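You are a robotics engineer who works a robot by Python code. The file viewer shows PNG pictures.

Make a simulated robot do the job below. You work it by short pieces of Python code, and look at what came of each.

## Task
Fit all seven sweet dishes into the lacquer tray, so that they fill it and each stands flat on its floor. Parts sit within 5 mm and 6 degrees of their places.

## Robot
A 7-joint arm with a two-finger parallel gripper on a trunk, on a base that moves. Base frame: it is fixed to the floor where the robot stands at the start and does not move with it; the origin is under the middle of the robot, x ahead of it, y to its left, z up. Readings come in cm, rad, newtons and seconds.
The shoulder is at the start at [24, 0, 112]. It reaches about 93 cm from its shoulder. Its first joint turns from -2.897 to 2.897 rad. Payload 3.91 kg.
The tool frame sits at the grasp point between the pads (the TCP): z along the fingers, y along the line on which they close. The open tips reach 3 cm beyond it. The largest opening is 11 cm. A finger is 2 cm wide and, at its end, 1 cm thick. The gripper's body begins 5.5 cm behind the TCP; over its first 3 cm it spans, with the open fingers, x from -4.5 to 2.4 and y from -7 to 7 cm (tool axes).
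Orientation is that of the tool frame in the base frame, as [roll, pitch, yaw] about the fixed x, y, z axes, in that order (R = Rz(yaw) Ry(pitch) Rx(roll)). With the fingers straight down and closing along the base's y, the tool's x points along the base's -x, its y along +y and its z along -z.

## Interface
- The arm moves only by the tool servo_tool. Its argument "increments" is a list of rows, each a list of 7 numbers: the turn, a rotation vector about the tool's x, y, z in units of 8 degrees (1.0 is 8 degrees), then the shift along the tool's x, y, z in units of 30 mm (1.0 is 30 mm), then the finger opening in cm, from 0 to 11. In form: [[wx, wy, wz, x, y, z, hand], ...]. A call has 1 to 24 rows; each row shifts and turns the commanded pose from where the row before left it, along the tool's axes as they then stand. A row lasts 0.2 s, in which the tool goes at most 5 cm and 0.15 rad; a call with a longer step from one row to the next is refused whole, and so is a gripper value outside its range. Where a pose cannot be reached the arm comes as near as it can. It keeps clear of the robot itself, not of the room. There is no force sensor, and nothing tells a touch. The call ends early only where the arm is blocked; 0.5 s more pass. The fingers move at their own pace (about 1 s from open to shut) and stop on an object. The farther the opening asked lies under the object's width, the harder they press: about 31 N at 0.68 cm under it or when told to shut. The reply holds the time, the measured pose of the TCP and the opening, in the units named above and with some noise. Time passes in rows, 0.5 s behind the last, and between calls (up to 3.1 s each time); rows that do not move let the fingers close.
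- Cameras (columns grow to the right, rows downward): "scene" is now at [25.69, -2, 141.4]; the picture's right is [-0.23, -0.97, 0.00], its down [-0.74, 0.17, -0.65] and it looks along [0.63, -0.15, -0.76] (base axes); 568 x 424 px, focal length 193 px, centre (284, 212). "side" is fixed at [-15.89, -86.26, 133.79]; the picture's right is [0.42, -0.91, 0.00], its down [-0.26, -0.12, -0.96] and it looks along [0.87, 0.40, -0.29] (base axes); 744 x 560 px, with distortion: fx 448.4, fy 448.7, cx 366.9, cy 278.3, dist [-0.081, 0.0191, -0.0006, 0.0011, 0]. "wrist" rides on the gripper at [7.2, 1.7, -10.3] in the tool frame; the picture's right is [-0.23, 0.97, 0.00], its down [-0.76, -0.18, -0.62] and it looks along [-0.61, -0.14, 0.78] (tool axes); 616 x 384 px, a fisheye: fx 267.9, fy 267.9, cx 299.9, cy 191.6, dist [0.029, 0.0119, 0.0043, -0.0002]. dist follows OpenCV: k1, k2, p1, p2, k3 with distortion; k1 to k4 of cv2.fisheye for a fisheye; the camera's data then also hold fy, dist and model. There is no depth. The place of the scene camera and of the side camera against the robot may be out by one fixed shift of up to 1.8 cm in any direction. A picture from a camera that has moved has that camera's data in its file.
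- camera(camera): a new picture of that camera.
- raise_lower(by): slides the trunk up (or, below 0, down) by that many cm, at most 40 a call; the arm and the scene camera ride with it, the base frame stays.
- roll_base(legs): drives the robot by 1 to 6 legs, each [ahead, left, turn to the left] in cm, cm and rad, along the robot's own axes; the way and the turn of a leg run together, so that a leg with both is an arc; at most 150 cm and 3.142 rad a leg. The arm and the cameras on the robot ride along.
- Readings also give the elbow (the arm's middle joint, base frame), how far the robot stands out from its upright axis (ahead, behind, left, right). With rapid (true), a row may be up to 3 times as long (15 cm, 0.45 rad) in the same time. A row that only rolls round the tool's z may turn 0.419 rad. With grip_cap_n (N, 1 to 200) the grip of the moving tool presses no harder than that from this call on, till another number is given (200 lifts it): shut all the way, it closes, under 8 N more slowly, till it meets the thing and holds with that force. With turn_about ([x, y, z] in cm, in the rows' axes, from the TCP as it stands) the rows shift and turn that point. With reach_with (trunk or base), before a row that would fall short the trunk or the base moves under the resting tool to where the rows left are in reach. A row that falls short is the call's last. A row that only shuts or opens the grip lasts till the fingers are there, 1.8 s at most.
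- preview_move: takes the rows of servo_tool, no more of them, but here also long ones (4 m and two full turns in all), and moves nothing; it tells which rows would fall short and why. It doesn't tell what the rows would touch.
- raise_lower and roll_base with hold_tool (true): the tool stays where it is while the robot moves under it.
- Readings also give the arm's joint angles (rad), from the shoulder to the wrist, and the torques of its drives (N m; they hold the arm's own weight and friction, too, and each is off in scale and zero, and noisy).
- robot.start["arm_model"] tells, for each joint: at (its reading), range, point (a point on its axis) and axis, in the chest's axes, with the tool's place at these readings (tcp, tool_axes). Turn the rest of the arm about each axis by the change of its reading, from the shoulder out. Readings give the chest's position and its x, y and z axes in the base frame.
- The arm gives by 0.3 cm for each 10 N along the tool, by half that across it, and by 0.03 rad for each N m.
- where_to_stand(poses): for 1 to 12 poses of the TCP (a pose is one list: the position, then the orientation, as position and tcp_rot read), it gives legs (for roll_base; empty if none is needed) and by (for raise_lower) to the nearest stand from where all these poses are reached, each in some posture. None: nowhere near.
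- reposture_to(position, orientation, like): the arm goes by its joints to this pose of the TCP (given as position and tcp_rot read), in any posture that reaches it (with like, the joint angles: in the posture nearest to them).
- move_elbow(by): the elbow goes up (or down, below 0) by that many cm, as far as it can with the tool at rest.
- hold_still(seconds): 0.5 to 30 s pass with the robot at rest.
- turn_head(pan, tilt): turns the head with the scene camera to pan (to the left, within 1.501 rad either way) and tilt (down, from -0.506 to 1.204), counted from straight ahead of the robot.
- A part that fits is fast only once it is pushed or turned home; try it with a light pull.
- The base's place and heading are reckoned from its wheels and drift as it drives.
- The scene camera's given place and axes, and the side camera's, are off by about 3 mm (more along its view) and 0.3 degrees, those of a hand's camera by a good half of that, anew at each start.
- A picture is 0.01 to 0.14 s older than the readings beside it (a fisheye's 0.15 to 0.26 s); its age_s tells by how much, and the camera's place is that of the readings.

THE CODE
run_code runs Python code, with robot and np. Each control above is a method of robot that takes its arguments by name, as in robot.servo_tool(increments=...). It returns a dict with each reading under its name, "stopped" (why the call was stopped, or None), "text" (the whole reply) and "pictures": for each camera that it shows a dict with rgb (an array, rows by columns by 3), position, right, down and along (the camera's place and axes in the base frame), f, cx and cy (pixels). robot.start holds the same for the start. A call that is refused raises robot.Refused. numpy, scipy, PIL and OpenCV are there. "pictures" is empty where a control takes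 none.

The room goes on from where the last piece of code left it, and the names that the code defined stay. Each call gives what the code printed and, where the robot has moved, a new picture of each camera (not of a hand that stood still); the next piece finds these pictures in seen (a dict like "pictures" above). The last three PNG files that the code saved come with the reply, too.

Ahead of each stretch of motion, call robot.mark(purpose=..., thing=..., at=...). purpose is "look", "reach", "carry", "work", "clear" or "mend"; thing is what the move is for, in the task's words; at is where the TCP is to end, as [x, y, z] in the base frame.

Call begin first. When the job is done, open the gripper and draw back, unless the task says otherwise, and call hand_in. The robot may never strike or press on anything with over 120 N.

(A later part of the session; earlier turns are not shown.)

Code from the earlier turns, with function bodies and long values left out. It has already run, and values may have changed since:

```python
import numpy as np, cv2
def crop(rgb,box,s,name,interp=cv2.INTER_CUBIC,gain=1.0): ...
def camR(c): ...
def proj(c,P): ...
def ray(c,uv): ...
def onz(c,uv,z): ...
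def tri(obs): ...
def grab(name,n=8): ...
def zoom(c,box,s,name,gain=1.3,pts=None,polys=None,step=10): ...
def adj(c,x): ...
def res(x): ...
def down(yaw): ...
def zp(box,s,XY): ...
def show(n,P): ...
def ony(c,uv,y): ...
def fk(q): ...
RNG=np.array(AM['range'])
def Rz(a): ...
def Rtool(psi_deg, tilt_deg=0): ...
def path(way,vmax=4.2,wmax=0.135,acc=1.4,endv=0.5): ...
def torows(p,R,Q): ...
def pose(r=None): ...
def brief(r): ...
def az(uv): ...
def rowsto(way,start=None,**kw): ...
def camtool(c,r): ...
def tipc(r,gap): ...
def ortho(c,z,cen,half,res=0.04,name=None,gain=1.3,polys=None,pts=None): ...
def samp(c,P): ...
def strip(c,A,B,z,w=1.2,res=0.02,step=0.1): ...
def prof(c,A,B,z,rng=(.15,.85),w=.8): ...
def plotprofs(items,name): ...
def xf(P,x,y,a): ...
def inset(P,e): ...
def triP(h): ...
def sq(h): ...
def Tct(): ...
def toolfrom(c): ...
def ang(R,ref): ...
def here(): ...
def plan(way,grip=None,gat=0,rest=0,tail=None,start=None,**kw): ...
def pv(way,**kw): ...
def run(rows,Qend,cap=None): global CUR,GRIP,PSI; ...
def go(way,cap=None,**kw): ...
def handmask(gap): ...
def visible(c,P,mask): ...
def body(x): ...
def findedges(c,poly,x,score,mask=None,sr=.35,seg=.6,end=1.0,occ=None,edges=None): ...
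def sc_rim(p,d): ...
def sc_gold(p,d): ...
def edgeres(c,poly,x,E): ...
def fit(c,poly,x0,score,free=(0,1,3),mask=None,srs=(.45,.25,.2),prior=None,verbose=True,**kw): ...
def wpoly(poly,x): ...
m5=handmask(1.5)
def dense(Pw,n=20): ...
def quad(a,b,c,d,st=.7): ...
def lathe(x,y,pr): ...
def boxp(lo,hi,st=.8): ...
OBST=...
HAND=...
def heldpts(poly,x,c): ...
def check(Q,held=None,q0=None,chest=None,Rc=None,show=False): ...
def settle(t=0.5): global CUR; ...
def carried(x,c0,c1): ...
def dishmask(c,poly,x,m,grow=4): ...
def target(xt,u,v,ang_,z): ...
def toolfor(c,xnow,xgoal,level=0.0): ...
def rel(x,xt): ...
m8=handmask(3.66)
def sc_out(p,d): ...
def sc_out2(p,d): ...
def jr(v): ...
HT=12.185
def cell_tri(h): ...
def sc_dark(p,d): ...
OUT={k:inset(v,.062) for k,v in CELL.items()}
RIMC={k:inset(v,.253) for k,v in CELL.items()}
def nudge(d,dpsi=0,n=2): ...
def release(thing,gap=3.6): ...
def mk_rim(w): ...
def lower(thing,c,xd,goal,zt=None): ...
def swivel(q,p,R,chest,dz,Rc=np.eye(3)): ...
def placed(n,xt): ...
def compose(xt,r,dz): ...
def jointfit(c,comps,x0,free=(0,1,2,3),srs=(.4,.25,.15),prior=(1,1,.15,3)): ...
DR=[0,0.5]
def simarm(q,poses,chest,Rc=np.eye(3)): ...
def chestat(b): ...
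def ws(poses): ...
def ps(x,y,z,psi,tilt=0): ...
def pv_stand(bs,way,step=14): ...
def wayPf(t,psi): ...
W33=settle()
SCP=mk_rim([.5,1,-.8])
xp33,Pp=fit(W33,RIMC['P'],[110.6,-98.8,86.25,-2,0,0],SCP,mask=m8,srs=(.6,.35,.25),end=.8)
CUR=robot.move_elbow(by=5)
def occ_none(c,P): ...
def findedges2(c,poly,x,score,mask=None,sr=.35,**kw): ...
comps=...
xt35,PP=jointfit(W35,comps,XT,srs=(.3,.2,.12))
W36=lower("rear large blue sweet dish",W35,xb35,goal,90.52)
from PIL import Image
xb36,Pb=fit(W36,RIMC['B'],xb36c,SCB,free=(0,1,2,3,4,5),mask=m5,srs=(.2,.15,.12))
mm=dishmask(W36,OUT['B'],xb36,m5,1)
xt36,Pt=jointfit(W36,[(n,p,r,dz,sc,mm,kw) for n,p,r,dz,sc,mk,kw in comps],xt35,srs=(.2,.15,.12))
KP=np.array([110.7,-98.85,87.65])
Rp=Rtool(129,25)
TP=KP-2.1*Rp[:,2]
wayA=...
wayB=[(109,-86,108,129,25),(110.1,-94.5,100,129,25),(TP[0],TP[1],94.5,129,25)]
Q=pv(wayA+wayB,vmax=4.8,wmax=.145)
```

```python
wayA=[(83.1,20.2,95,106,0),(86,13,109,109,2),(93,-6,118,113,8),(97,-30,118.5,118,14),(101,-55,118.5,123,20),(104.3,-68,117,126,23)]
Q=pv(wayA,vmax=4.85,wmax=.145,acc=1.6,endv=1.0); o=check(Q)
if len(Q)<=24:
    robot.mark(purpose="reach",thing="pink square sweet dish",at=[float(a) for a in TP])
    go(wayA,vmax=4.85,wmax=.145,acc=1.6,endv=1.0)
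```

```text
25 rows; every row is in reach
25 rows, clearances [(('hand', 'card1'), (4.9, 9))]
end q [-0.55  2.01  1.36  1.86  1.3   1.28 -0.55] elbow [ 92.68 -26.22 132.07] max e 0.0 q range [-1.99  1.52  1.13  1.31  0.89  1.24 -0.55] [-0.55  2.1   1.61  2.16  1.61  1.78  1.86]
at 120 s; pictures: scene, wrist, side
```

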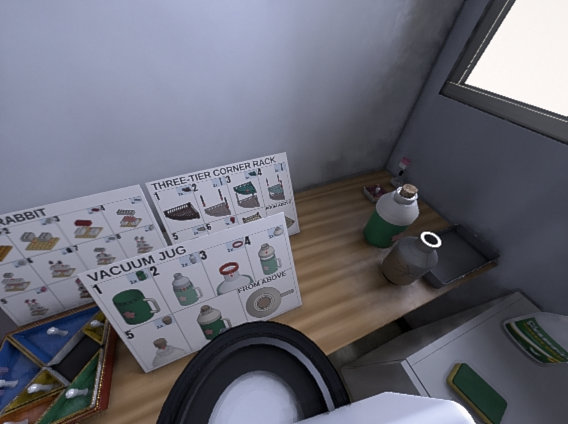

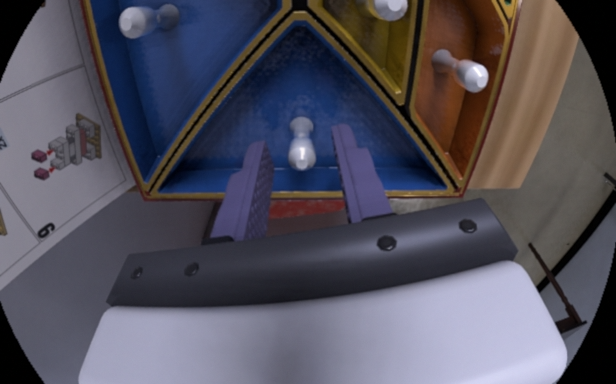

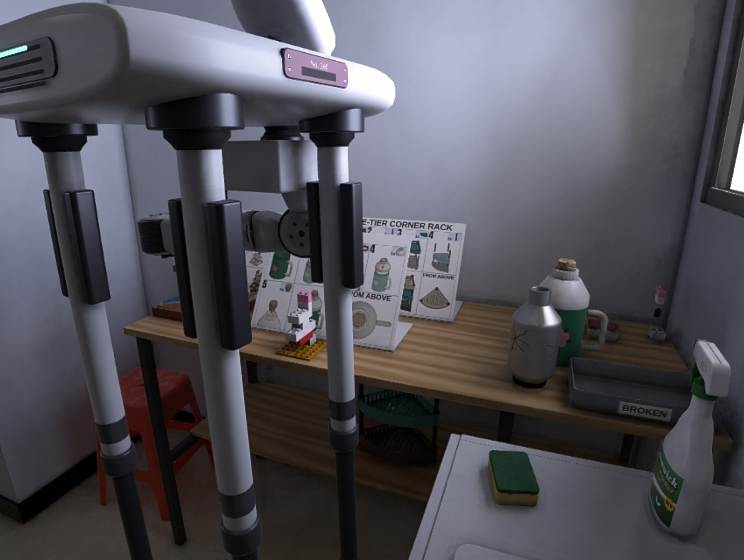

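```python
wayA=[(83.1,20.2,95,106,0),(86,13,109,109,2),(93,-6,118,113,8),(97,-30,118.5,118,14),(101,-53,118.5,123,20),(103.6,-64.5,117.5,126,23)]
Q=pv(wayA,vmax=4.85,wmax=.145,acc=1.6,endv=1.0); o=check(Q)
assert len(Q)<=24
robot.mark(purpose="reach",thing="pink square sweet dish",at=[float(a) for a in TP])
go(wayA,vmax=4.85,wmax=.145,acc=1.6,endv=1.0)
W38=grab('wrist',3)
Image.fromarray(W38['rgb']).resize((1232,768),Image.LANCZOS).save('w38.png')
```

```text
24 rows; every row is in reach
24 rows, clearances [(('hand', 'card1'), (4.9, 9))]
end q [-0.66  2.02  1.32  1.93  1.26  1.27 -0.51] elbow [ 90.89 -22.93 132.77] max e 0.0 q range [-1.99  1.52  1.13  1.31  0.89  1.23 -0.51] [-0.66  2.09  1.61  2.16  1.61  1.78  1.86]
{'stopped': None, 'time_s': 125.3, 'position': [103.51, -64.64, 117.47], 'tcp_rot': [-3.14, -0.396, -0.943], 'finger_gap': 3.54, 'joint angles': [-0.621, 1.894, 1.251, 1.934, 1.36, 1.398, -0.555], 'elbow': [92.94, -23.34, 128.73], 'chest position': [52.16, -36.36, 116.57], 'robot x, y, heading': [38.27, -35.1, -0.098]}
tool [103.42 -64.78 117.4 ] err [-0.18 -0.28 -0.1 ] [ 0.14  0.15 -0.05] torq [-0.28, 13.12, -7.86, -2.98, 0.51, -0.48, 0.07]
at 125 s; pictures: scene, wrist, side, w38.png
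```

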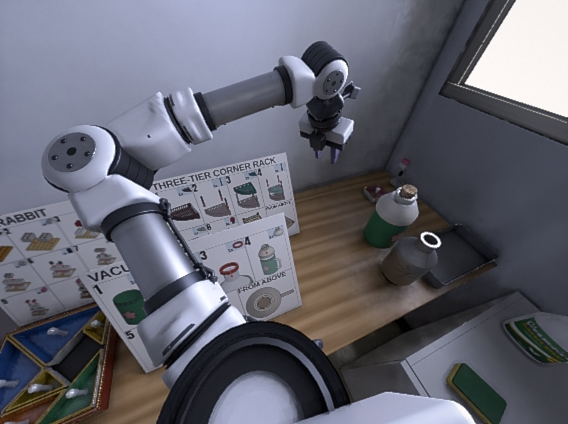

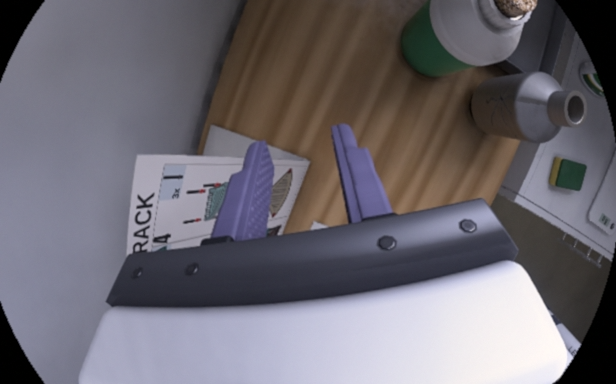

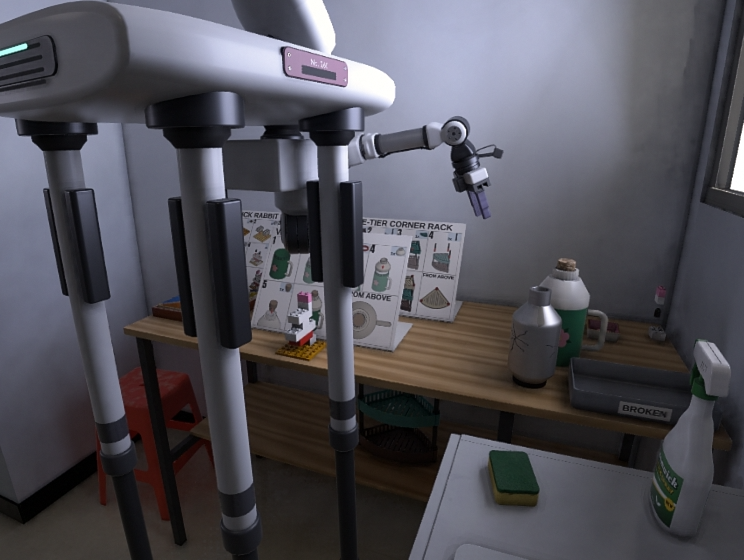

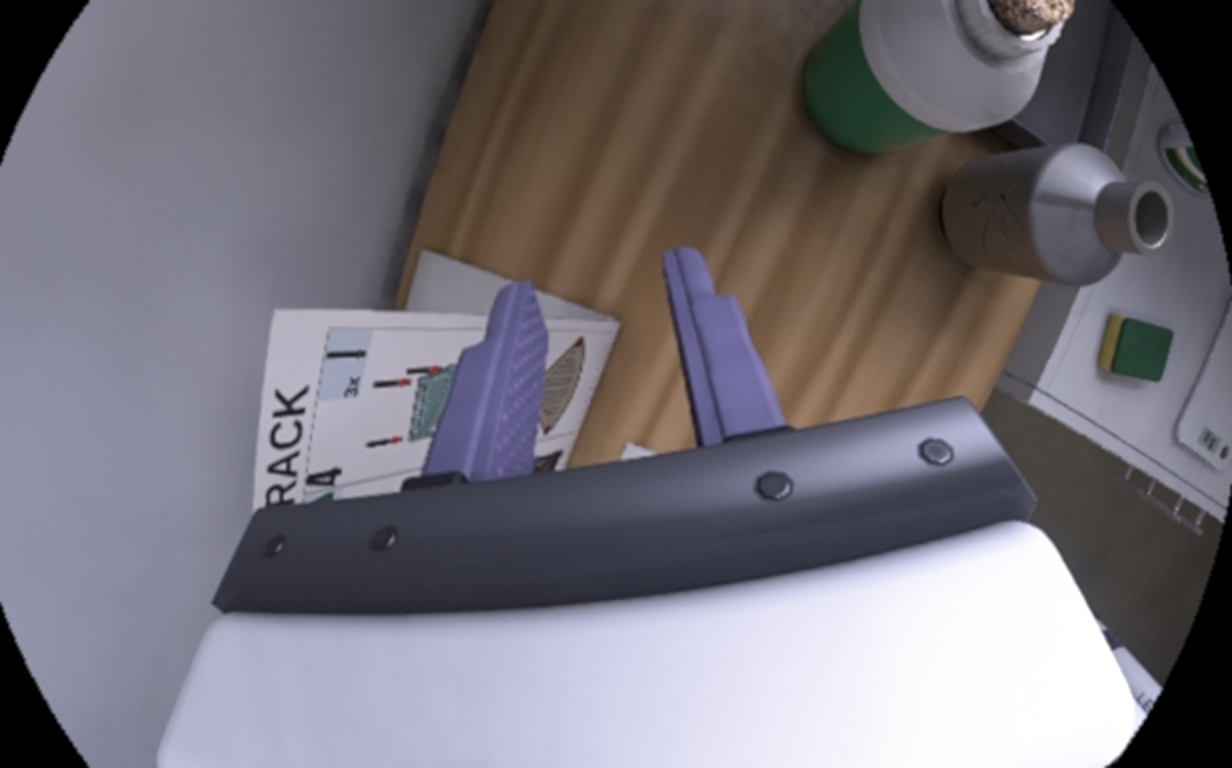

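```python
wayB=[(106.5,-76,114.5,127.5,24.5),(109,-86,108,129,25),(110.1,-94.5,100,129,25),(TP[0],TP[1],94.5,129,25)]
Q=pv(wayB+[(TP[0],TP[1],TP[2],129,25)],vmax=4.5); o=check(Q,show=True)
q=np.array(CUR['joint angles']); chest=np.array(CUR['chest position']); Rc=np.array(CUR['chest axes']).T
# what a higher elbow would give
def swing(q,dz):
    q=q.copy(); t0,R0,p0,_=fk(q)
    for i in range(200):
        t,Rt,pts,axs=fk(q); J=np.vstack([np.cross(axs,(t-pts)/100).T,axs.T]); n=np.linalg.svd(J)[2][-1]
        if fk(q+1e-3*n)[2][3][2]<pts[3][2]: n=-n
        if (pts[3][2]-p0[3][2])>=dz: break
        q=q+.01*n
    return q
for dz in (5,9):
    qq=swing(q,dz); print(dz,qq); check(Q,q0=qq)
Sx=grab('side',4); zoom(Sx,(500,230,720,420),5,'s38.png')
```

```text
14 rows; every row is in reach
0 [103.73 -65.89 117.27 126.1   23.01] [-0.59  1.89  1.27  1.91  1.38  1.39 -0.57] [ 93.56 -24.4  128.9 ] 0.0
3 [106.47 -75.87 114.55 127.48  24.49] [-0.3   1.87  1.41  1.69  1.49  1.34 -0.62] [ 96.29 -33.71 127.84] 0.0
6 [109.11 -86.64 107.5  129.    25.  ] [ 0.01  1.78  1.57  1.37  1.62  1.25 -0.62] [ 96.8  -44.45 123.96] 0.0
9 [110.12 -96.01  98.34 129.    25.  ] [ 0.31  1.63  1.67  0.96  1.68  1.14 -0.52] [ 93.73 -54.81 118.22] 0.0
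12 [110.14 -98.16  90.51 129.    25.  ] [ 0.42  1.51  1.7   0.78  1.72  1.04 -0.47] [ 91.65 -58.02 113.86] 0.0
13 [110.14 -98.16  89.55 129.    25.  ] [ 0.42  1.5   1.71  0.77  1.72  1.02 -0.47] [ 91.52 -58.14 113.36] 0.0
14 rows, clearances [(('arm', 'jug'), (2.7, 13)), (('arm', 'card1'), (3.9, 13)), (('hand', 'jug'), (4.1, 13)), (('hand', 'bricks'), (4.4, 13))]
end q [ 0.42  1.5   1.71  0.77  1.72  1.02 -0.47] elbow [ 91.52 -58.14 113.36] max e 0.0 q range [-0.59  1.5   1.27  0.77  1.38  1.02 -0.63] [ 0.42  1.89  1.71  1.91  1.72  1.39 -0.47]
5 [-0.67  2.06  1.35  1.93  1.23  1.23 -0.51]
14 rows, clearances [(('arm', 'jug'), (2.7, 13)), (('hand', 'jug'), (4.1, 13)), (('arm', 'card1'), (4.1, 13)), (('hand', 'bricks'), (4.4, 13))]
end q [ 0.43  1.52  1.76  0.77  1.67  1.   -0.47] elbow [ 91.51 -58.24 113.91] max e 0.0001 q range [-0.62  1.52  1.35  0.77  1.27  1.   -0.63] [ 0.43  2.02  1.76  1.91  1.67  1.28 -0.47]
9 [-0.7   2.2   1.43  1.93  1.1   1.1  -0.45]
14 rows, clearances [(('arm', 'jug'), (2.8, 13)), (('hand', 'jug'), (4.1, 13)), (('arm', 'card1'), (4.4, 13)), (('hand', 'bricks'), (4.4, 13))]
end q [ 0.43  1.53  1.8   0.77  1.63  0.99 -0.47] elbow [ 91.48 -58.33 114.34] max e 0.0001 q range [-0.65  1.53  1.42  0.77  1.17  0.99 -0.63] [ 0.43  2.14  1.8   1.91  1.63  1.21 -0.47]
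at 125 s; pictures: scene, wrist, side, s38.png
```

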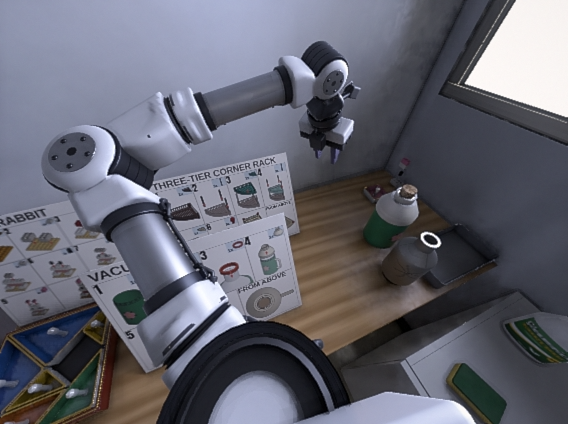

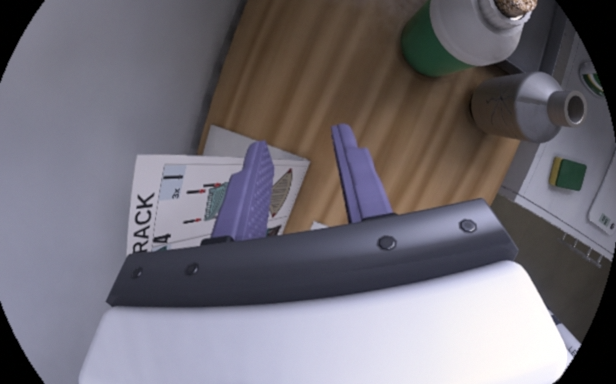

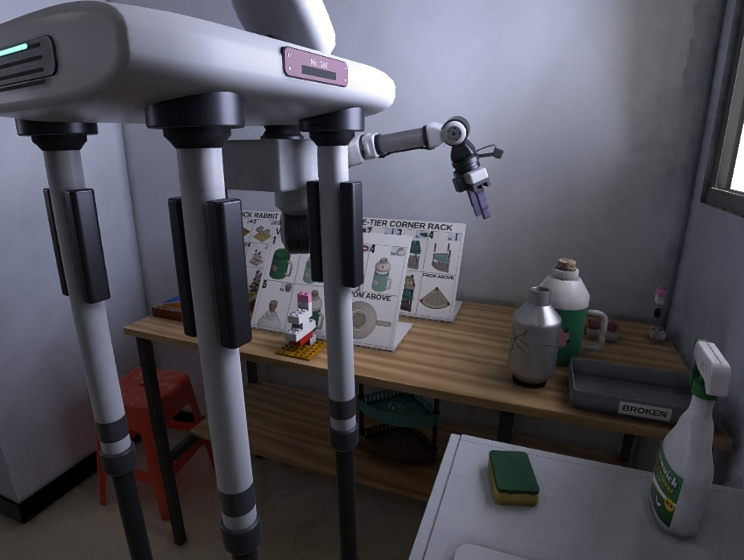

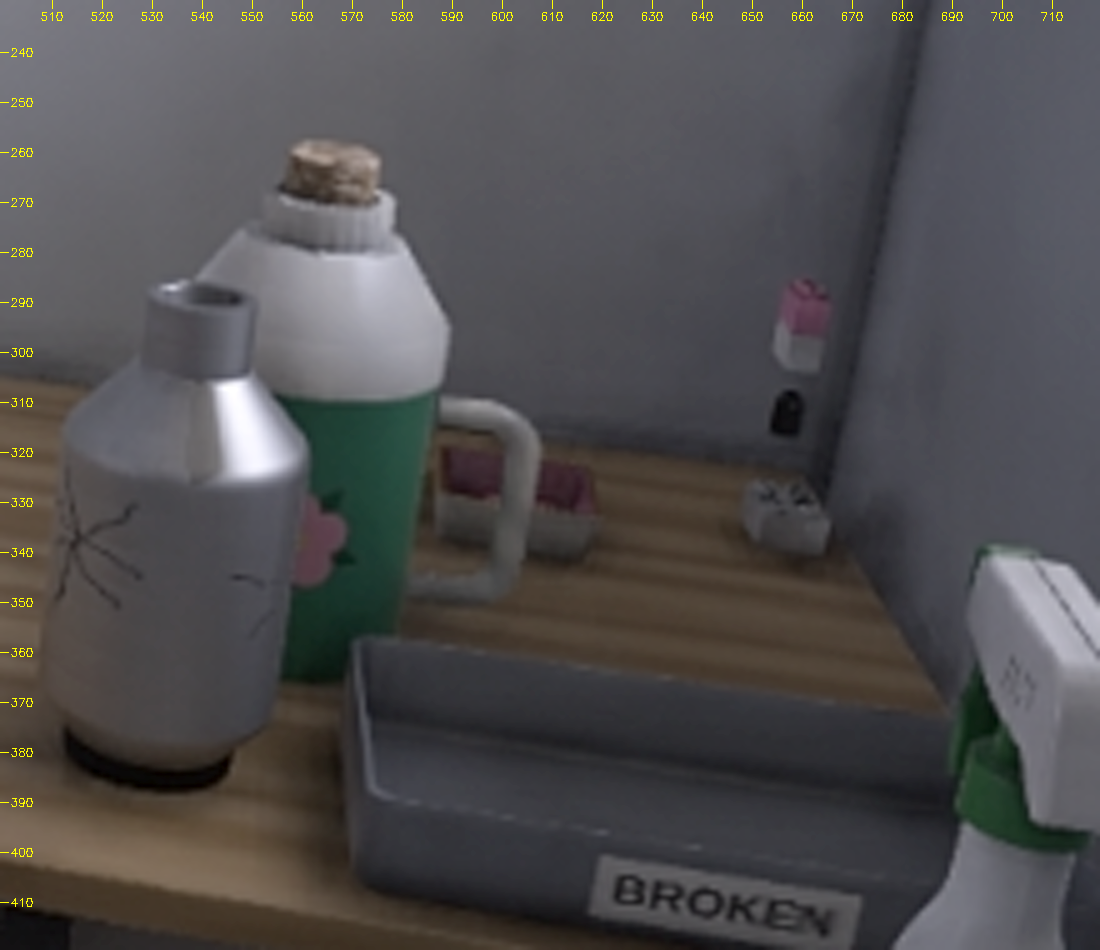

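```python
print(RNG.T)
import io,contextlib
for psi,tl in ((129,25),(120,25),(112,25),(105,25),(120,20),(112,20),(112,17)):
    TPx=KP-2.1*Rtool(psi,tl)[:,2]
    wb=[(106.5,-76,114.5,(126*2+psi)/3,(23*2+tl)/3),(109.5,-86,108,(126+2*psi)/3,tl),(110.3,-94.5,100,psi,tl),(TPx[0],TPx[1],94.5,psi,tl),(*TPx,psi,tl)]
    print('==',psi,tl); Q=pv(wb,vmax=4.5); o=check(Q)
    print('wrist',o[-1][1][5])
```

```text
[[-2.86 -1.15 -2.57  0.03 -2.86 -2.01 -3.  ]
 [ 2.86  2.16  2.57  2.57  2.86  2.01  3.  ]]
== 129 25
14 rows; every row is in reach
14 rows, clearances [(('arm', 'jug'), (2.7, 13)), (('arm', 'card1'), (3.9, 13)), (('hand', 'jug'), (4.1, 13)), (('hand', 'bricks'), (4.4, 13))]
end q [ 0.42  1.49  1.71  0.77  1.72  1.02 -0.47] elbow [ 91.52 -58.14 113.35] max e 0.0 q range [-0.58  1.49  1.27  0.77  1.38  1.02 -0.6 ] [ 0.42  1.89  1.71  1.91  1.72  1.4  -0.47]
wrist [104.69 -91.42 108.14]
== 120 25
14 rows; every row is in reach
14 rows, clearances [(('arm', 'card1'), (3.2, 13)), (('arm', 'jug'), (3.7, 13)), (('hand', 'jug'), (4.2, 13)), (('hand', 'bricks'), (4.7, 12)), (('hand', 'wall'), (7.8, 8))]
end q [ 0.4   1.48  1.67  0.76  1.67  1.01 -0.26] elbow [ 91.84 -57.6  112.93] max e 0.0001 q range [-0.58  1.48  1.27  0.76  1.37  1.01 -0.56] [ 0.4   1.89  1.67  1.91  1.67  1.4  -0.26]
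wrist [105.92 -90.57 108.14]
== 112 25
14 rows; every row is in reach
14 rows, clearances [(('arm', 'card1'), (2.9, 12)), (('hand', 'jug'), (3.8, 13)), (('arm', 'jug'), (4.6, 13)), (('hand', 'bricks'), (5.2, 12)), (('hand', 'wall'), (7.4, 8))]
end q [ 0.4   1.46  1.63  0.73  1.62  1.02 -0.05] elbow [ 91.87 -57.49 112.51] max e 0.0001 q range [-0.58  1.46  1.27  0.73  1.37  1.02 -0.56] [ 0.4   1.89  1.63  1.91  1.62  1.4  -0.05]
wrist [107.12 -89.99 108.14]
== 105 25
14 rows; every row is in reach
14 rows, clearances [(('arm', 'card1'), (2.7, 9)), (('hand', 'jug'), (3.8, 11)), (('arm', 'jug'), (5.4, 13)), (('hand', 'bricks'), (5.5, 12)), (('hand', 'wall'), (7.2, 8))]
end q [0.41 1.45 1.59 0.68 1.57 1.03 0.14] elbow [ 91.66 -57.72 112.19] max e 0.0001 q range [-0.58  1.45  1.26  0.68  1.37  1.03 -0.55] [0.41 1.89 1.59 1.91 1.57 1.4  0.14]
wrist [108.23 -89.62 108.14]
== 120 20
14 rows; every row is in reach
14 rows, clearances [(('hand', 'bricks'), (3.5, 13)), (('arm', 'jug'), (3.5, 13)), (('arm', 'card1'), (4.8, 8)), (('hand', 'jug'), (4.9, 12)), (('hand', 'wall'), (7.5, 8))]
end q [ 0.51  1.48  1.65  0.56  1.59  1.11 -0.13] elbow [ 89.52 -60.67 113.09] max e 0.0001 q range [-0.58  1.48  1.27  0.56  1.37  1.11 -0.56] [ 0.51  1.89  1.65  1.91  1.59  1.4  -0.13]
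wrist [106.83 -92.15 108.89]
== 112 20
14 rows; every row is in reach
14 rows, clearances [(('hand', 'bricks'), (4.0, 13)), (('arm', 'jug'), (4.1, 13)), (('hand', 'jug'), (4.4, 12)), (('arm', 'card1'), (4.5, 8)), (('hand', 'wall'), (7.3, 9))]
end q [0.52 1.47 1.62 0.51 1.55 1.11 0.06] elbow [ 89.37 -60.81 112.86] max e 0.0001 q range [-0.58  1.47  1.27  0.51  1.37  1.11 -0.56] [0.52 1.89 1.62 1.91 1.55 1.4  0.06]
wrist [107.8  -91.68 108.89]
== 112 17
14 rows; every row is in reach
14 rows, clearances [(('arm', 'jug'), (1.7, 13)), (('hand', 'bricks'), (3.2, 11)), (('hand', 'jug'), (4.9, 13)), (('arm', 'card1'), (5.0, 8)), (('hand', 'wall'), (7.2, 9))]
end q [0.68 1.47 1.6  0.19 1.49 1.18 0.23] elbow [ 83.63 -66.16 112.88] max e 0.0022 q range [-0.58  1.47  1.27  0.19  1.37  1.18 -0.56] [0.68 1.89 1.61 1.91 1.52 1.4  0.23]
wrist [108.09 -92.56 109.23]
at 125 s; pictures: scene, wrist, side
```

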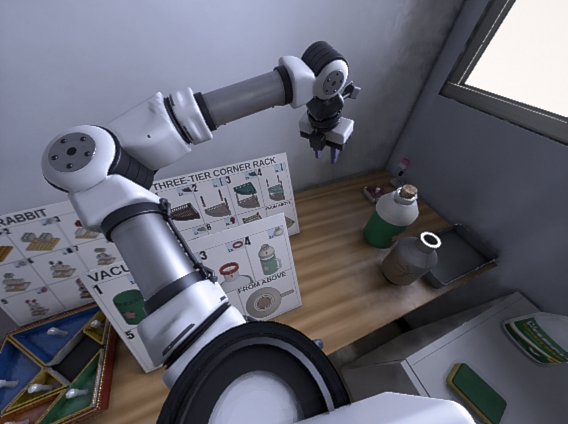

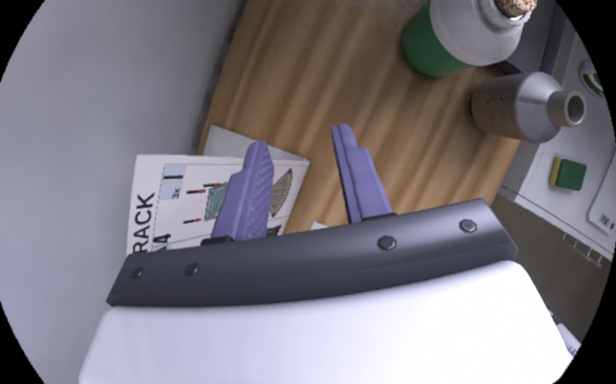

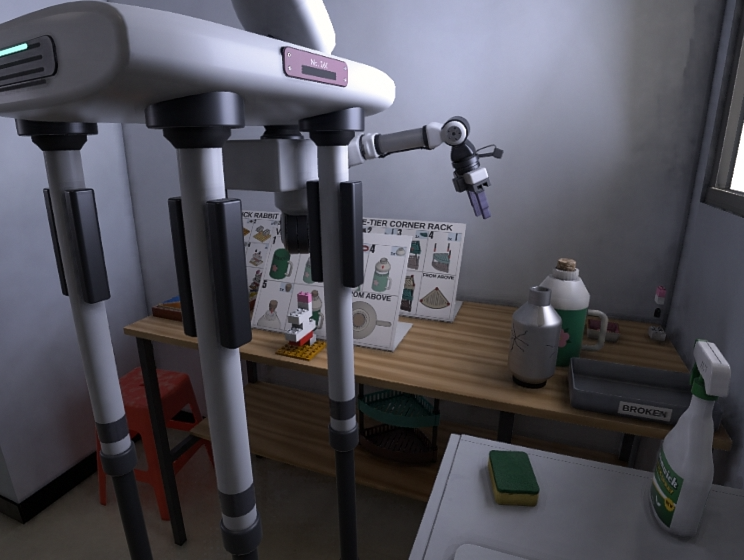

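```python
psi,tl=116,24; TILT=tl
TP=KP-2.1*Rtool(psi,tl)[:,2]
wb=[(106.8,-76,114.5,123,23.5),(109.6,-86,108,119,24),(110.4,-95,99,psi,tl)]
Q=pv(wb,vmax=4.5); o=check(Q,show=True)
qh=o[-1][0]
Q2=path([(*wb[-1],0),(TP[0],TP[1],93,psi,tl,0),(*TP,psi,tl,0)],vmax=2)
for dz in (0,4,7,9):
    qq=swing(qh,dz); print(dz,qq,Rc@fk(qq)[2][3]+chest); check(Q2,q0=qq)
# reach at the place
pl=target(xt36,0,-5.85,45,87.04); print(pl)
for ps in (psi-40.6,psi+49.4):
    T=np.array([pl[0],pl[1],88.45])-2.1*Rtool(ps,tl)[:,2]
    wc=[(101,-48,120,ps+20,tl),(97,-27,120,ps+14,tl),(93,-6,119.5,ps+8,tl),(86,5,108,ps+2,tl),(T[0],T[1],97,ps,tl),(*T,ps,tl)]
    Qc=pv(wc,vmax=4.8); check(Qc)
```

```text
12 rows; every row is in reach
0 [103.74 -65.83 117.28 125.73  22.87] [-0.59  1.89  1.26  1.91  1.37  1.4  -0.56] [ 93.57 -24.37 128.86] 0.0
3 [106.59 -75.29 114.77 123.23  23.46] [-0.32  1.86  1.39  1.67  1.46  1.35 -0.52] [ 96.36 -33.27 127.49] 0.0
6 [109.56 -85.74 108.21 119.1   24.  ] [-0.02  1.76  1.53  1.35  1.55  1.26 -0.39] [ 97.1  -43.45 123.42] 0.0
9 [110.35 -93.25 101.06 116.53  24.  ] [ 0.21  1.64  1.6   1.05  1.6   1.18 -0.26] [ 95.32 -51.44 119.11] 0.0
11 [110.4 -95.   99.  116.   24. ] [ 0.27  1.61  1.61  0.96  1.6   1.15 -0.22] [ 94.45 -53.49 117.88] 0.0
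12 rows, clearances [(('arm', 'card1'), (3.3, 11)), (('hand', 'jug'), (4.9, 11)), (('hand', 'wall'), (7.4, 9))]
end q [ 0.27  1.61  1.61  0.96  1.6   1.15 -0.22] elbow [ 94.45 -53.49 117.88] max e 0.0 q range [-0.59  1.61  1.26  0.96  1.37  1.15 -0.56] [ 0.27  1.89  1.61  1.91  1.6   1.4  -0.22]
0 [ 0.27  1.61  1.61  0.96  1.6   1.15 -0.22] [ 94.45 -53.49 117.88]
7 rows, clearances [(('arm', 'card1'), (3.3, 0)), (('hand', 'jug'), (4.0, 4)), (('arm', 'jug'), (4.2, 6)), (('hand', 'bricks'), (4.7, 4)), (('hand', 'wall'), (7.5, 0))]
end q [ 0.42  1.47  1.65  0.71  1.63  1.03 -0.13] elbow [ 91.52 -58.05 112.77] max e 0.0 q range [ 0.29  1.47  1.62  0.71  1.61  1.03 -0.21] [ 0.42  1.6   1.65  0.92  1.63  1.14 -0.13]
4 [ 0.29  1.75  1.89  0.96  1.32  1.01 -0.21] [ 93.78 -53.98 121.89]
7 rows, clearances [(('hand', 'jug'), (4.0, 4)), (('arm', 'jug'), (4.4, 6)), (('hand', 'bricks'), (4.7, 4)), (('arm', 'card1'), (5.1, 6)), (('hand', 'wall'), (7.5, 0))]
end q [ 0.44  1.57  1.92  0.71  1.35  0.93 -0.12] elbow [ 91.34 -58.61 115.42] max e 0.0 q range [ 0.32  1.57  1.89  0.71  1.33  0.93 -0.2 ] [ 0.44  1.73  1.92  0.92  1.35  1.01 -0.12]
7 [ 0.34  1.86  2.13  0.96  1.07  0.9  -0.16] [ 92.54 -55.   124.93]
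7 rows, clearances [(('hand', 'jug'), (4.0, 4)), (('arm', 'jug'), (4.4, 6)), (('hand', 'bricks'), (4.7, 4)), (('arm', 'card1'), (6.8, 6)), (('hand', 'wall'), (7.5, 0))]
end q [ 0.48  1.65  2.16  0.71  1.09  0.85 -0.09] elbow [ 90.72 -59.45 117.48] max e 0.0 q range [ 0.37  1.65  2.13  0.71  1.07  0.85 -0.15] [ 0.48  1.83  2.16  0.92  1.09  0.9  -0.09]
9 [ 0.4   1.93  2.32  0.96  0.85  0.83 -0.09] [ 91.24 -56.11 126.91]
7 rows, clearances [(('hand', 'jug'), (4.0, 4)), (('arm', 'jug'), (4.4, 6)), (('hand', 'bricks'), (4.7, 4)), (('hand', 'wall'), (7.5, 0)), (('arm', 'card1'), (7.9, 6))]
end q [ 0.51  1.69  2.29  0.71  0.94  0.81 -0.05] elbow [ 90.21 -60.03 118.48] max e 0.0 q range [ 0.42  1.69  2.29  0.71  0.87  0.81 -0.09] [ 0.51  1.9   2.3   0.92  0.94  0.85 -0.05]
[83.83  6.74 87.04 48.54  0.    0.  ]
25 rows; every row is in reach
25 rows, clearances [(('hand', 'card1'), (6.4, 14)), (('arm', 'card1'), (6.5, 6))]
end q [-1.96  1.54  1.73  1.45  1.26  1.68  2.25] elbow [ 55.03  -1.89 114.84] max e 0.0 q range [-1.97  1.51  0.89  1.45  0.91  1.41 -0.52] [-0.64  1.88  1.73  2.04  1.35  1.99  2.25]
29 rows; would fall short: row 13, 14, 15 (row 13: the arm would meet the robot's body; short by 3.0 cm and 0.0 rad; another posture of the arm reaches the last pose; with reach_with the robot looks for a place from which the rows are in reach)
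29 rows, clearances [(('hand', 'card1'), (5.1, 20))]
end q [-2.31  1.03  1.34  1.86  1.77  1.59  0.7 ] elbow [ 46.17 -10.23  98.68] max e 0.0 q range [-2.31  1.03  0.85  1.86  1.37  1.4  -1.51] [-0.62  1.98  1.34  2.3   1.77  1.81  0.7 ]
at 125 s; pictures: scene, wrist, side
```

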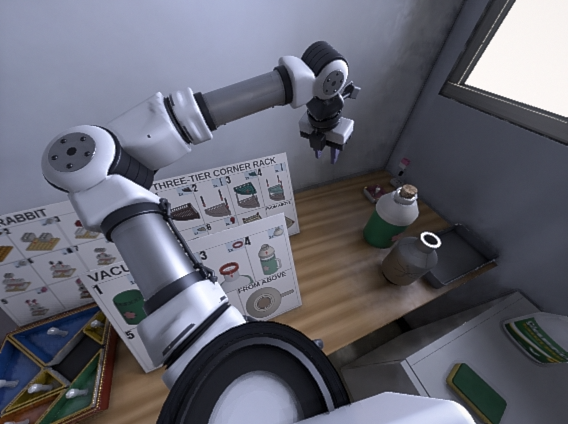

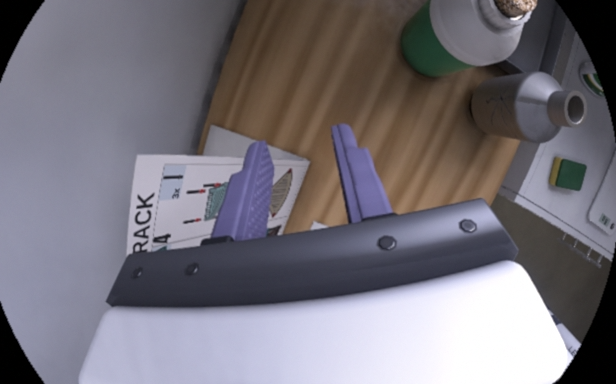

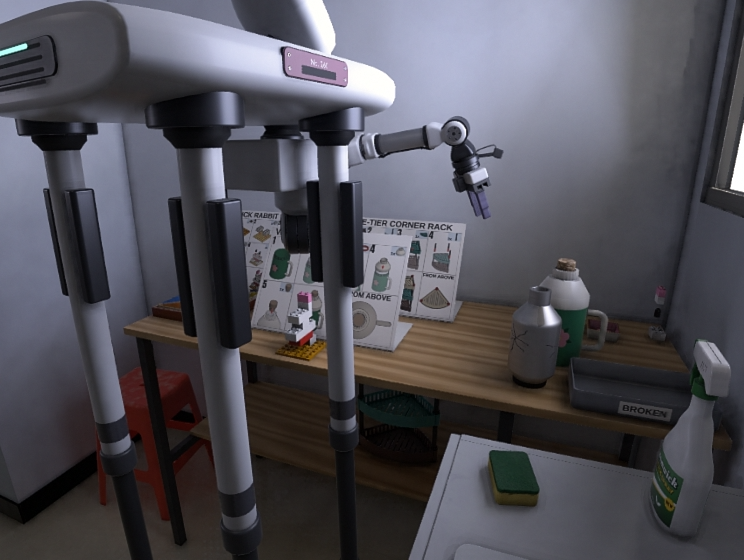

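```python
wb=[(106.8,-76,114.5,123,23.5),(109.6,-86,108.5,119,24),(110.3,-92.5,102.5,116.5,24)]
Q=pv(wb,vmax=4.5); o=check(Q)
robot.mark(purpose="reach",thing="pink square sweet dish",at=[float(a) for a in TP])
go(wb,vmax=4.5)
W39=grab('wrist',3)
Image.fromarray(W39['rgb']).resize((1232,768),Image.LANCZOS).save('w39.png')
```

```text
11 rows; every row is in reach
11 rows, clearances [(('arm', 'card1'), (4.5, 10)), (('hand', 'jug'), (5.5, 10)), (('hand', 'wall'), (7.4, 8))]
end q [ 0.18  1.67  1.59  1.08  1.59  1.19 -0.27] elbow [ 95.6  -50.6  119.89] max e 0.0 q range [-0.59  1.67  1.27  1.08  1.37  1.19 -0.56] [ 0.18  1.89  1.59  1.91  1.59  1.4  -0.27]
{'stopped': None, 'time_s': 128.1, 'position': [110.5, -92.27, 102.68], 'tcp_rot': [-3.133, -0.418, -1.108], 'finger_gap': 3.54, 'joint angles': [0.178, 1.681, 1.607, 1.082, 1.571, 1.185, -0.269], 'elbow': [95.41, -50.31, 120.36], 'chest position': [52.14, -36.36, 116.58], 'robot x, y, heading': [38.26, -35.1, -0.098]}
tool [110.36 -92.24 102.71] err [0.06 0.26 0.21] [ 0.04 -0.22  0.05] torq [0.13, 21.24, -7.44, -1.29, 0.23, -0.38, 0.02]
at 128 s; pictures: scene, wrist, side, w39.png
```

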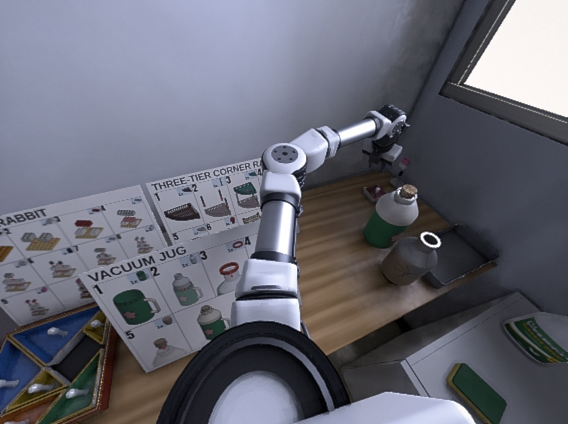

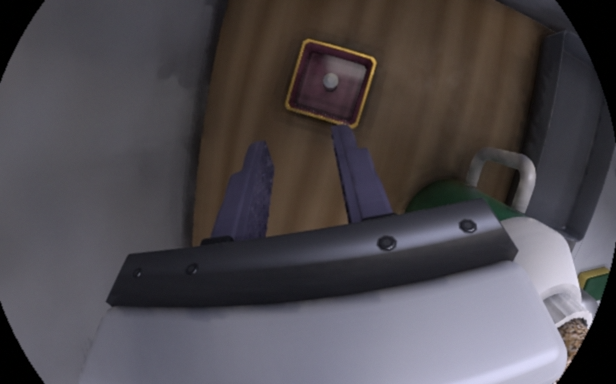

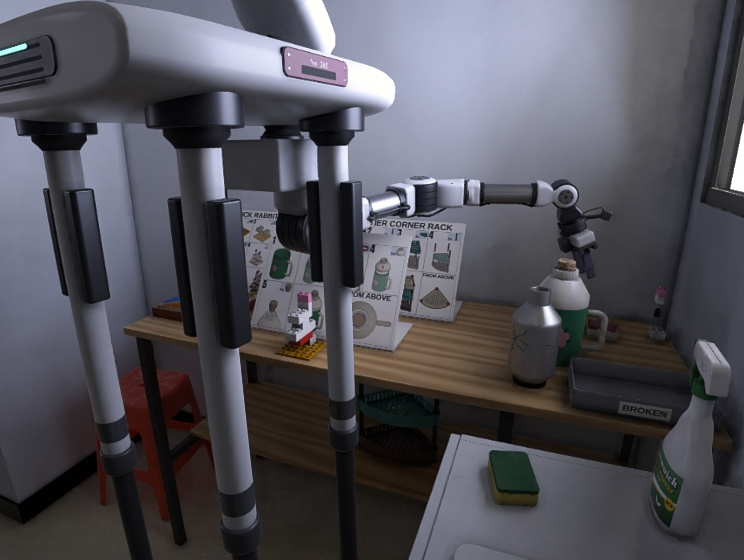

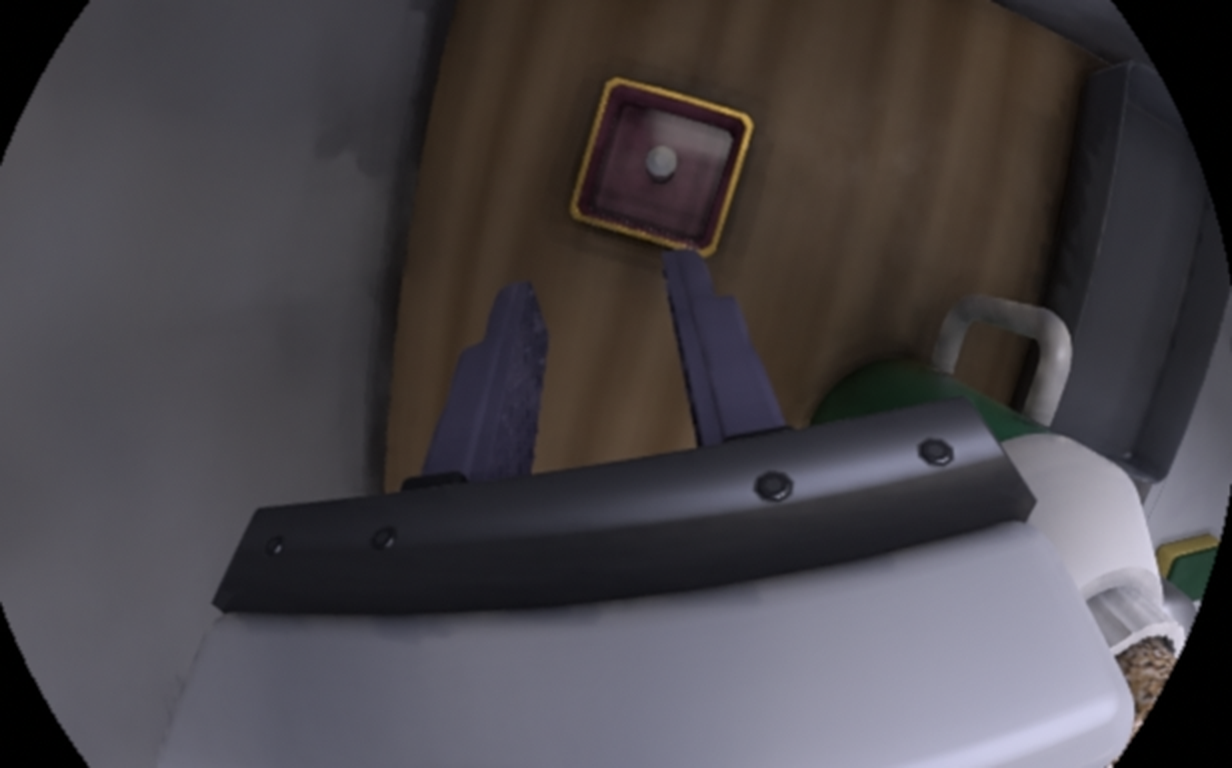

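```python
CUR=robot.move_elbow(by=6); brief(CUR)
W39=grab('wrist',5); print(toolfrom(W39)[0],here()[0])
xp39,Pp=fit(W39,RIMC['P'],xp33,SCP,free=(0,1,3),mask=m8,srs=(.7,.4,.25))
xp39f,_=fit(W39,RIMC['P'],xp39,SCP,free=(0,1,2,3),mask=m8,srs=(.3,.25))
ortho(W39,86.25,xp39[:2],7,.018,'o39.png',polys=[wpoly(RIMC['P'],xp39)],pts=Pp,gain=1.8)
kk=np.array([[xp39[0],xp39[1],87.65]]); print('knob px',proj(W39,kk))
zoom(W39,(280,30,385,135),8,'z39.png',pts=kk,gain=1.6)
```

```text
{'stopped': None, 'time_s': 129.2, 'position': [110.51, -92.25, 102.69], 'tcp_rot': [-3.134, -0.422, -1.112], 'finger_gap': 3.54, 'joint angles': [0.209, 1.852, 1.908, 1.086, 1.265, 1.011, -0.239], 'elbow': [94.2, -51.08, 125.61], 'chest position': [52.05, -36.36, 116.7], 'robot x, y, heading': [38.26, -35.1, -0.098]}
[110.37 -92.22 102.71] [110.37 -92.22 102.71]
fit [110.502, -99.369, 86.25, -0.881, 0.0, 0.0] n 33 mad 0.01 [(0, 9, -0.009), (1, 9, -0.008), (2, 6, -0.001), (3, 9, -0.011)]
fit [110.504, -99.371, 86.234, -0.91, 0.0, 0.0] n 33 mad 0.009 [(0, 9, -0.006), (1, 9, -0.008), (2, 6, 0.002), (3, 9, -0.007)]
knob px [[330.48  79.87]]
Traceback (most recent call last):
  File "code85", line 7, in <module>
    zoom(W39,(280,30,385,135),8,'z39.png',pts=kk,gain=1.6)
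    ~~~~^^^^^^^^^^^^^^^^^^^^^^^^^^^^^^^^^^^^^^^^^^^^^^^^^^
  File "code2", line 65, in zoom
    for u,v in pts:
        ^^^
ValueError: too many values to unpack (expected 2)
at 129 s; pictures: scene, wrist, side, o39.png
```

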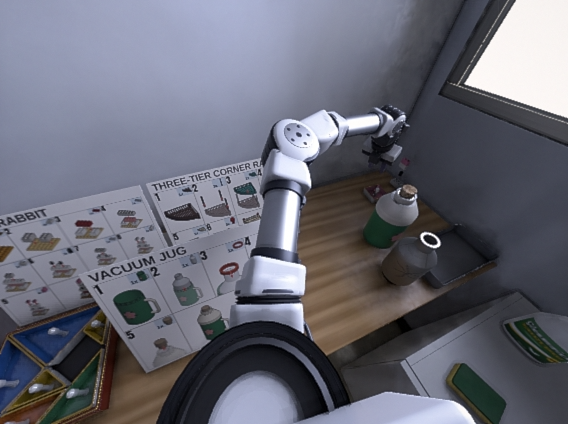

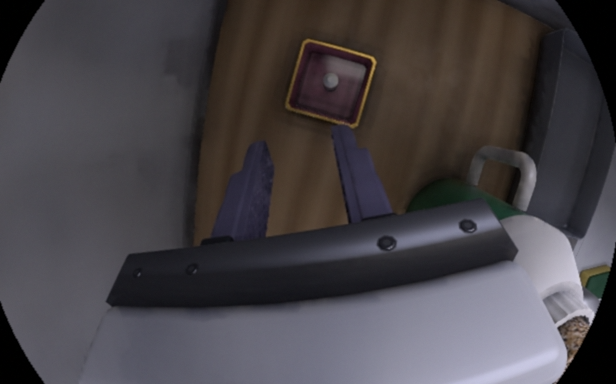

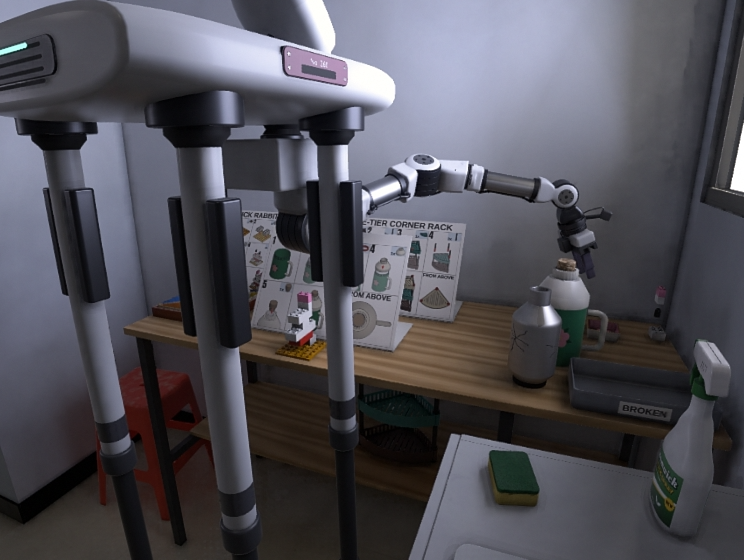

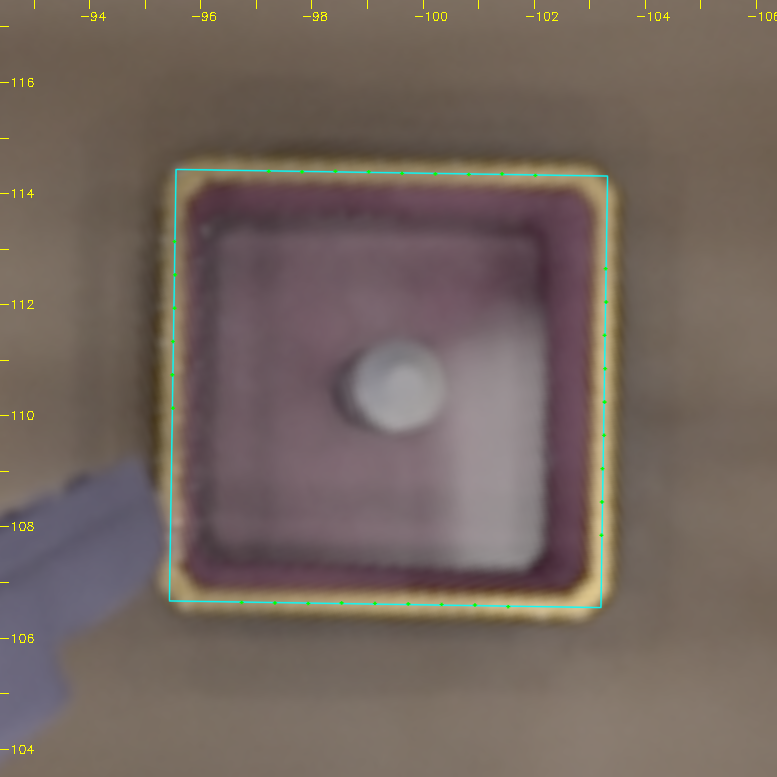

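```python
KP=np.array([xp39[0],xp39[1],87.65]); psi,tl=116,24; TILT=tl
zt=Rtool(psi,tl)[:,2]; TP=KP-2.1*zt; print(TP)
wb=[(TP[0],TP[1]+1.3,95.5,psi,tl),(TP[0],TP[1]+.1,92,psi,tl),(*TP,psi,tl)]
Q=pv(wb,vmax=2.6,acc=1.0,endv=.3); o=check(Q)
```

```text
[110.13 -98.6   89.57]
9 rows; every row is in reach
9 rows, clearances [(('arm', 'jug'), (4.0, 8)), (('hand', 'jug'), (4.2, 6)), (('hand', 'bricks'), (4.3, 8)), (('arm', 'card1'), (5.9, 8)), (('hand', 'wall'), (7.4, 0))]
end q [ 0.47  1.58  1.96  0.67  1.3   0.92 -0.1 ] elbow [ 90.62 -59.41 115.58] max e 0.0001 q range [ 0.23  1.58  1.91  0.67  1.27  0.92 -0.23] [ 0.47  1.84  1.96  1.06  1.3   1.01 -0.1 ]
at 129 s; pictures: scene, wrist, side
```

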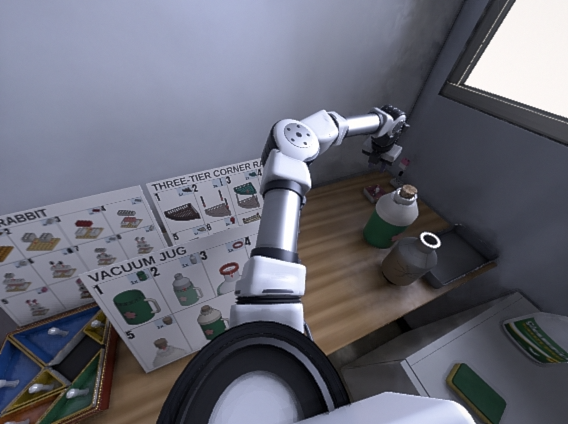

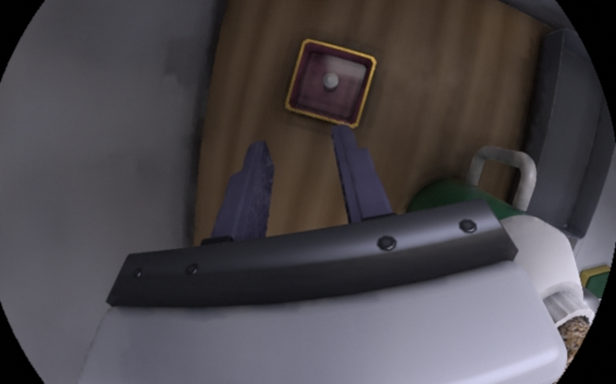

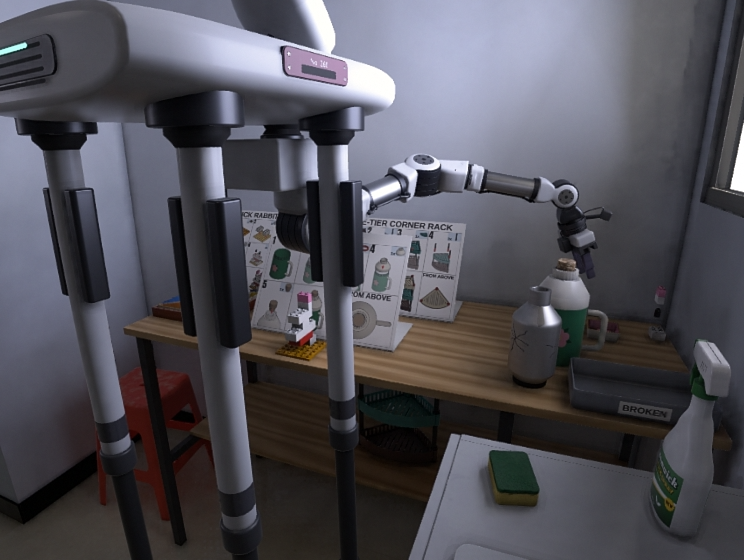

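```python
robot.mark(purpose="reach",thing="pink square sweet dish",at=[float(a) for a in TP])
go(wb,vmax=2.6,acc=1.0,endv=.3)
W40=grab('wrist',4)
xp40,Pp=fit(W40,RIMC['P'],xp39,SCP,free=(0,1,2,3),mask=m8,srs=(.5,.3,.2))
p,R=toolfrom(W40); print('knob in tool',(np.array([xp40[0],xp40[1],xp40[2]+1.4])-p)@R)
Image.fromarray(W40['rgb']).resize((1232,768),Image.LANCZOS).save('w40.png')
```

```text
{'stopped': None, 'time_s': 131.3, 'position': [110.24, -98.79, 89.5], 'tcp_rot': [3.14, -0.422, -1.117], 'finger_gap': 3.54, 'joint angles': [0.473, 1.571, 1.944, 0.66, 1.309, 0.923, -0.094], 'elbow': [90.66, -59.77, 115.53], 'chest position': [52.04, -36.36, 116.7], 'robot x, y, heading': [38.27, -35.1, -0.098]}
tool [110.33 -98.84  89.58] err [ 0.21 -0.24  0.01] [-0.2   0.01  0.01] torq [-0.32, 24.65, -4.17, -2.54, 0.29, -0.53, 0.03]
fit [110.656, -99.484, 85.92, -0.881, 0.0, 0.0] n 15 mad 0.0 [(0, 9, -0.0), (1, 4, 0.0), (2, 2, -0.0)]
knob in tool [-0.27 -0.01  2.36]
at 131 s; pictures: scene, wrist, side, w40.png
```

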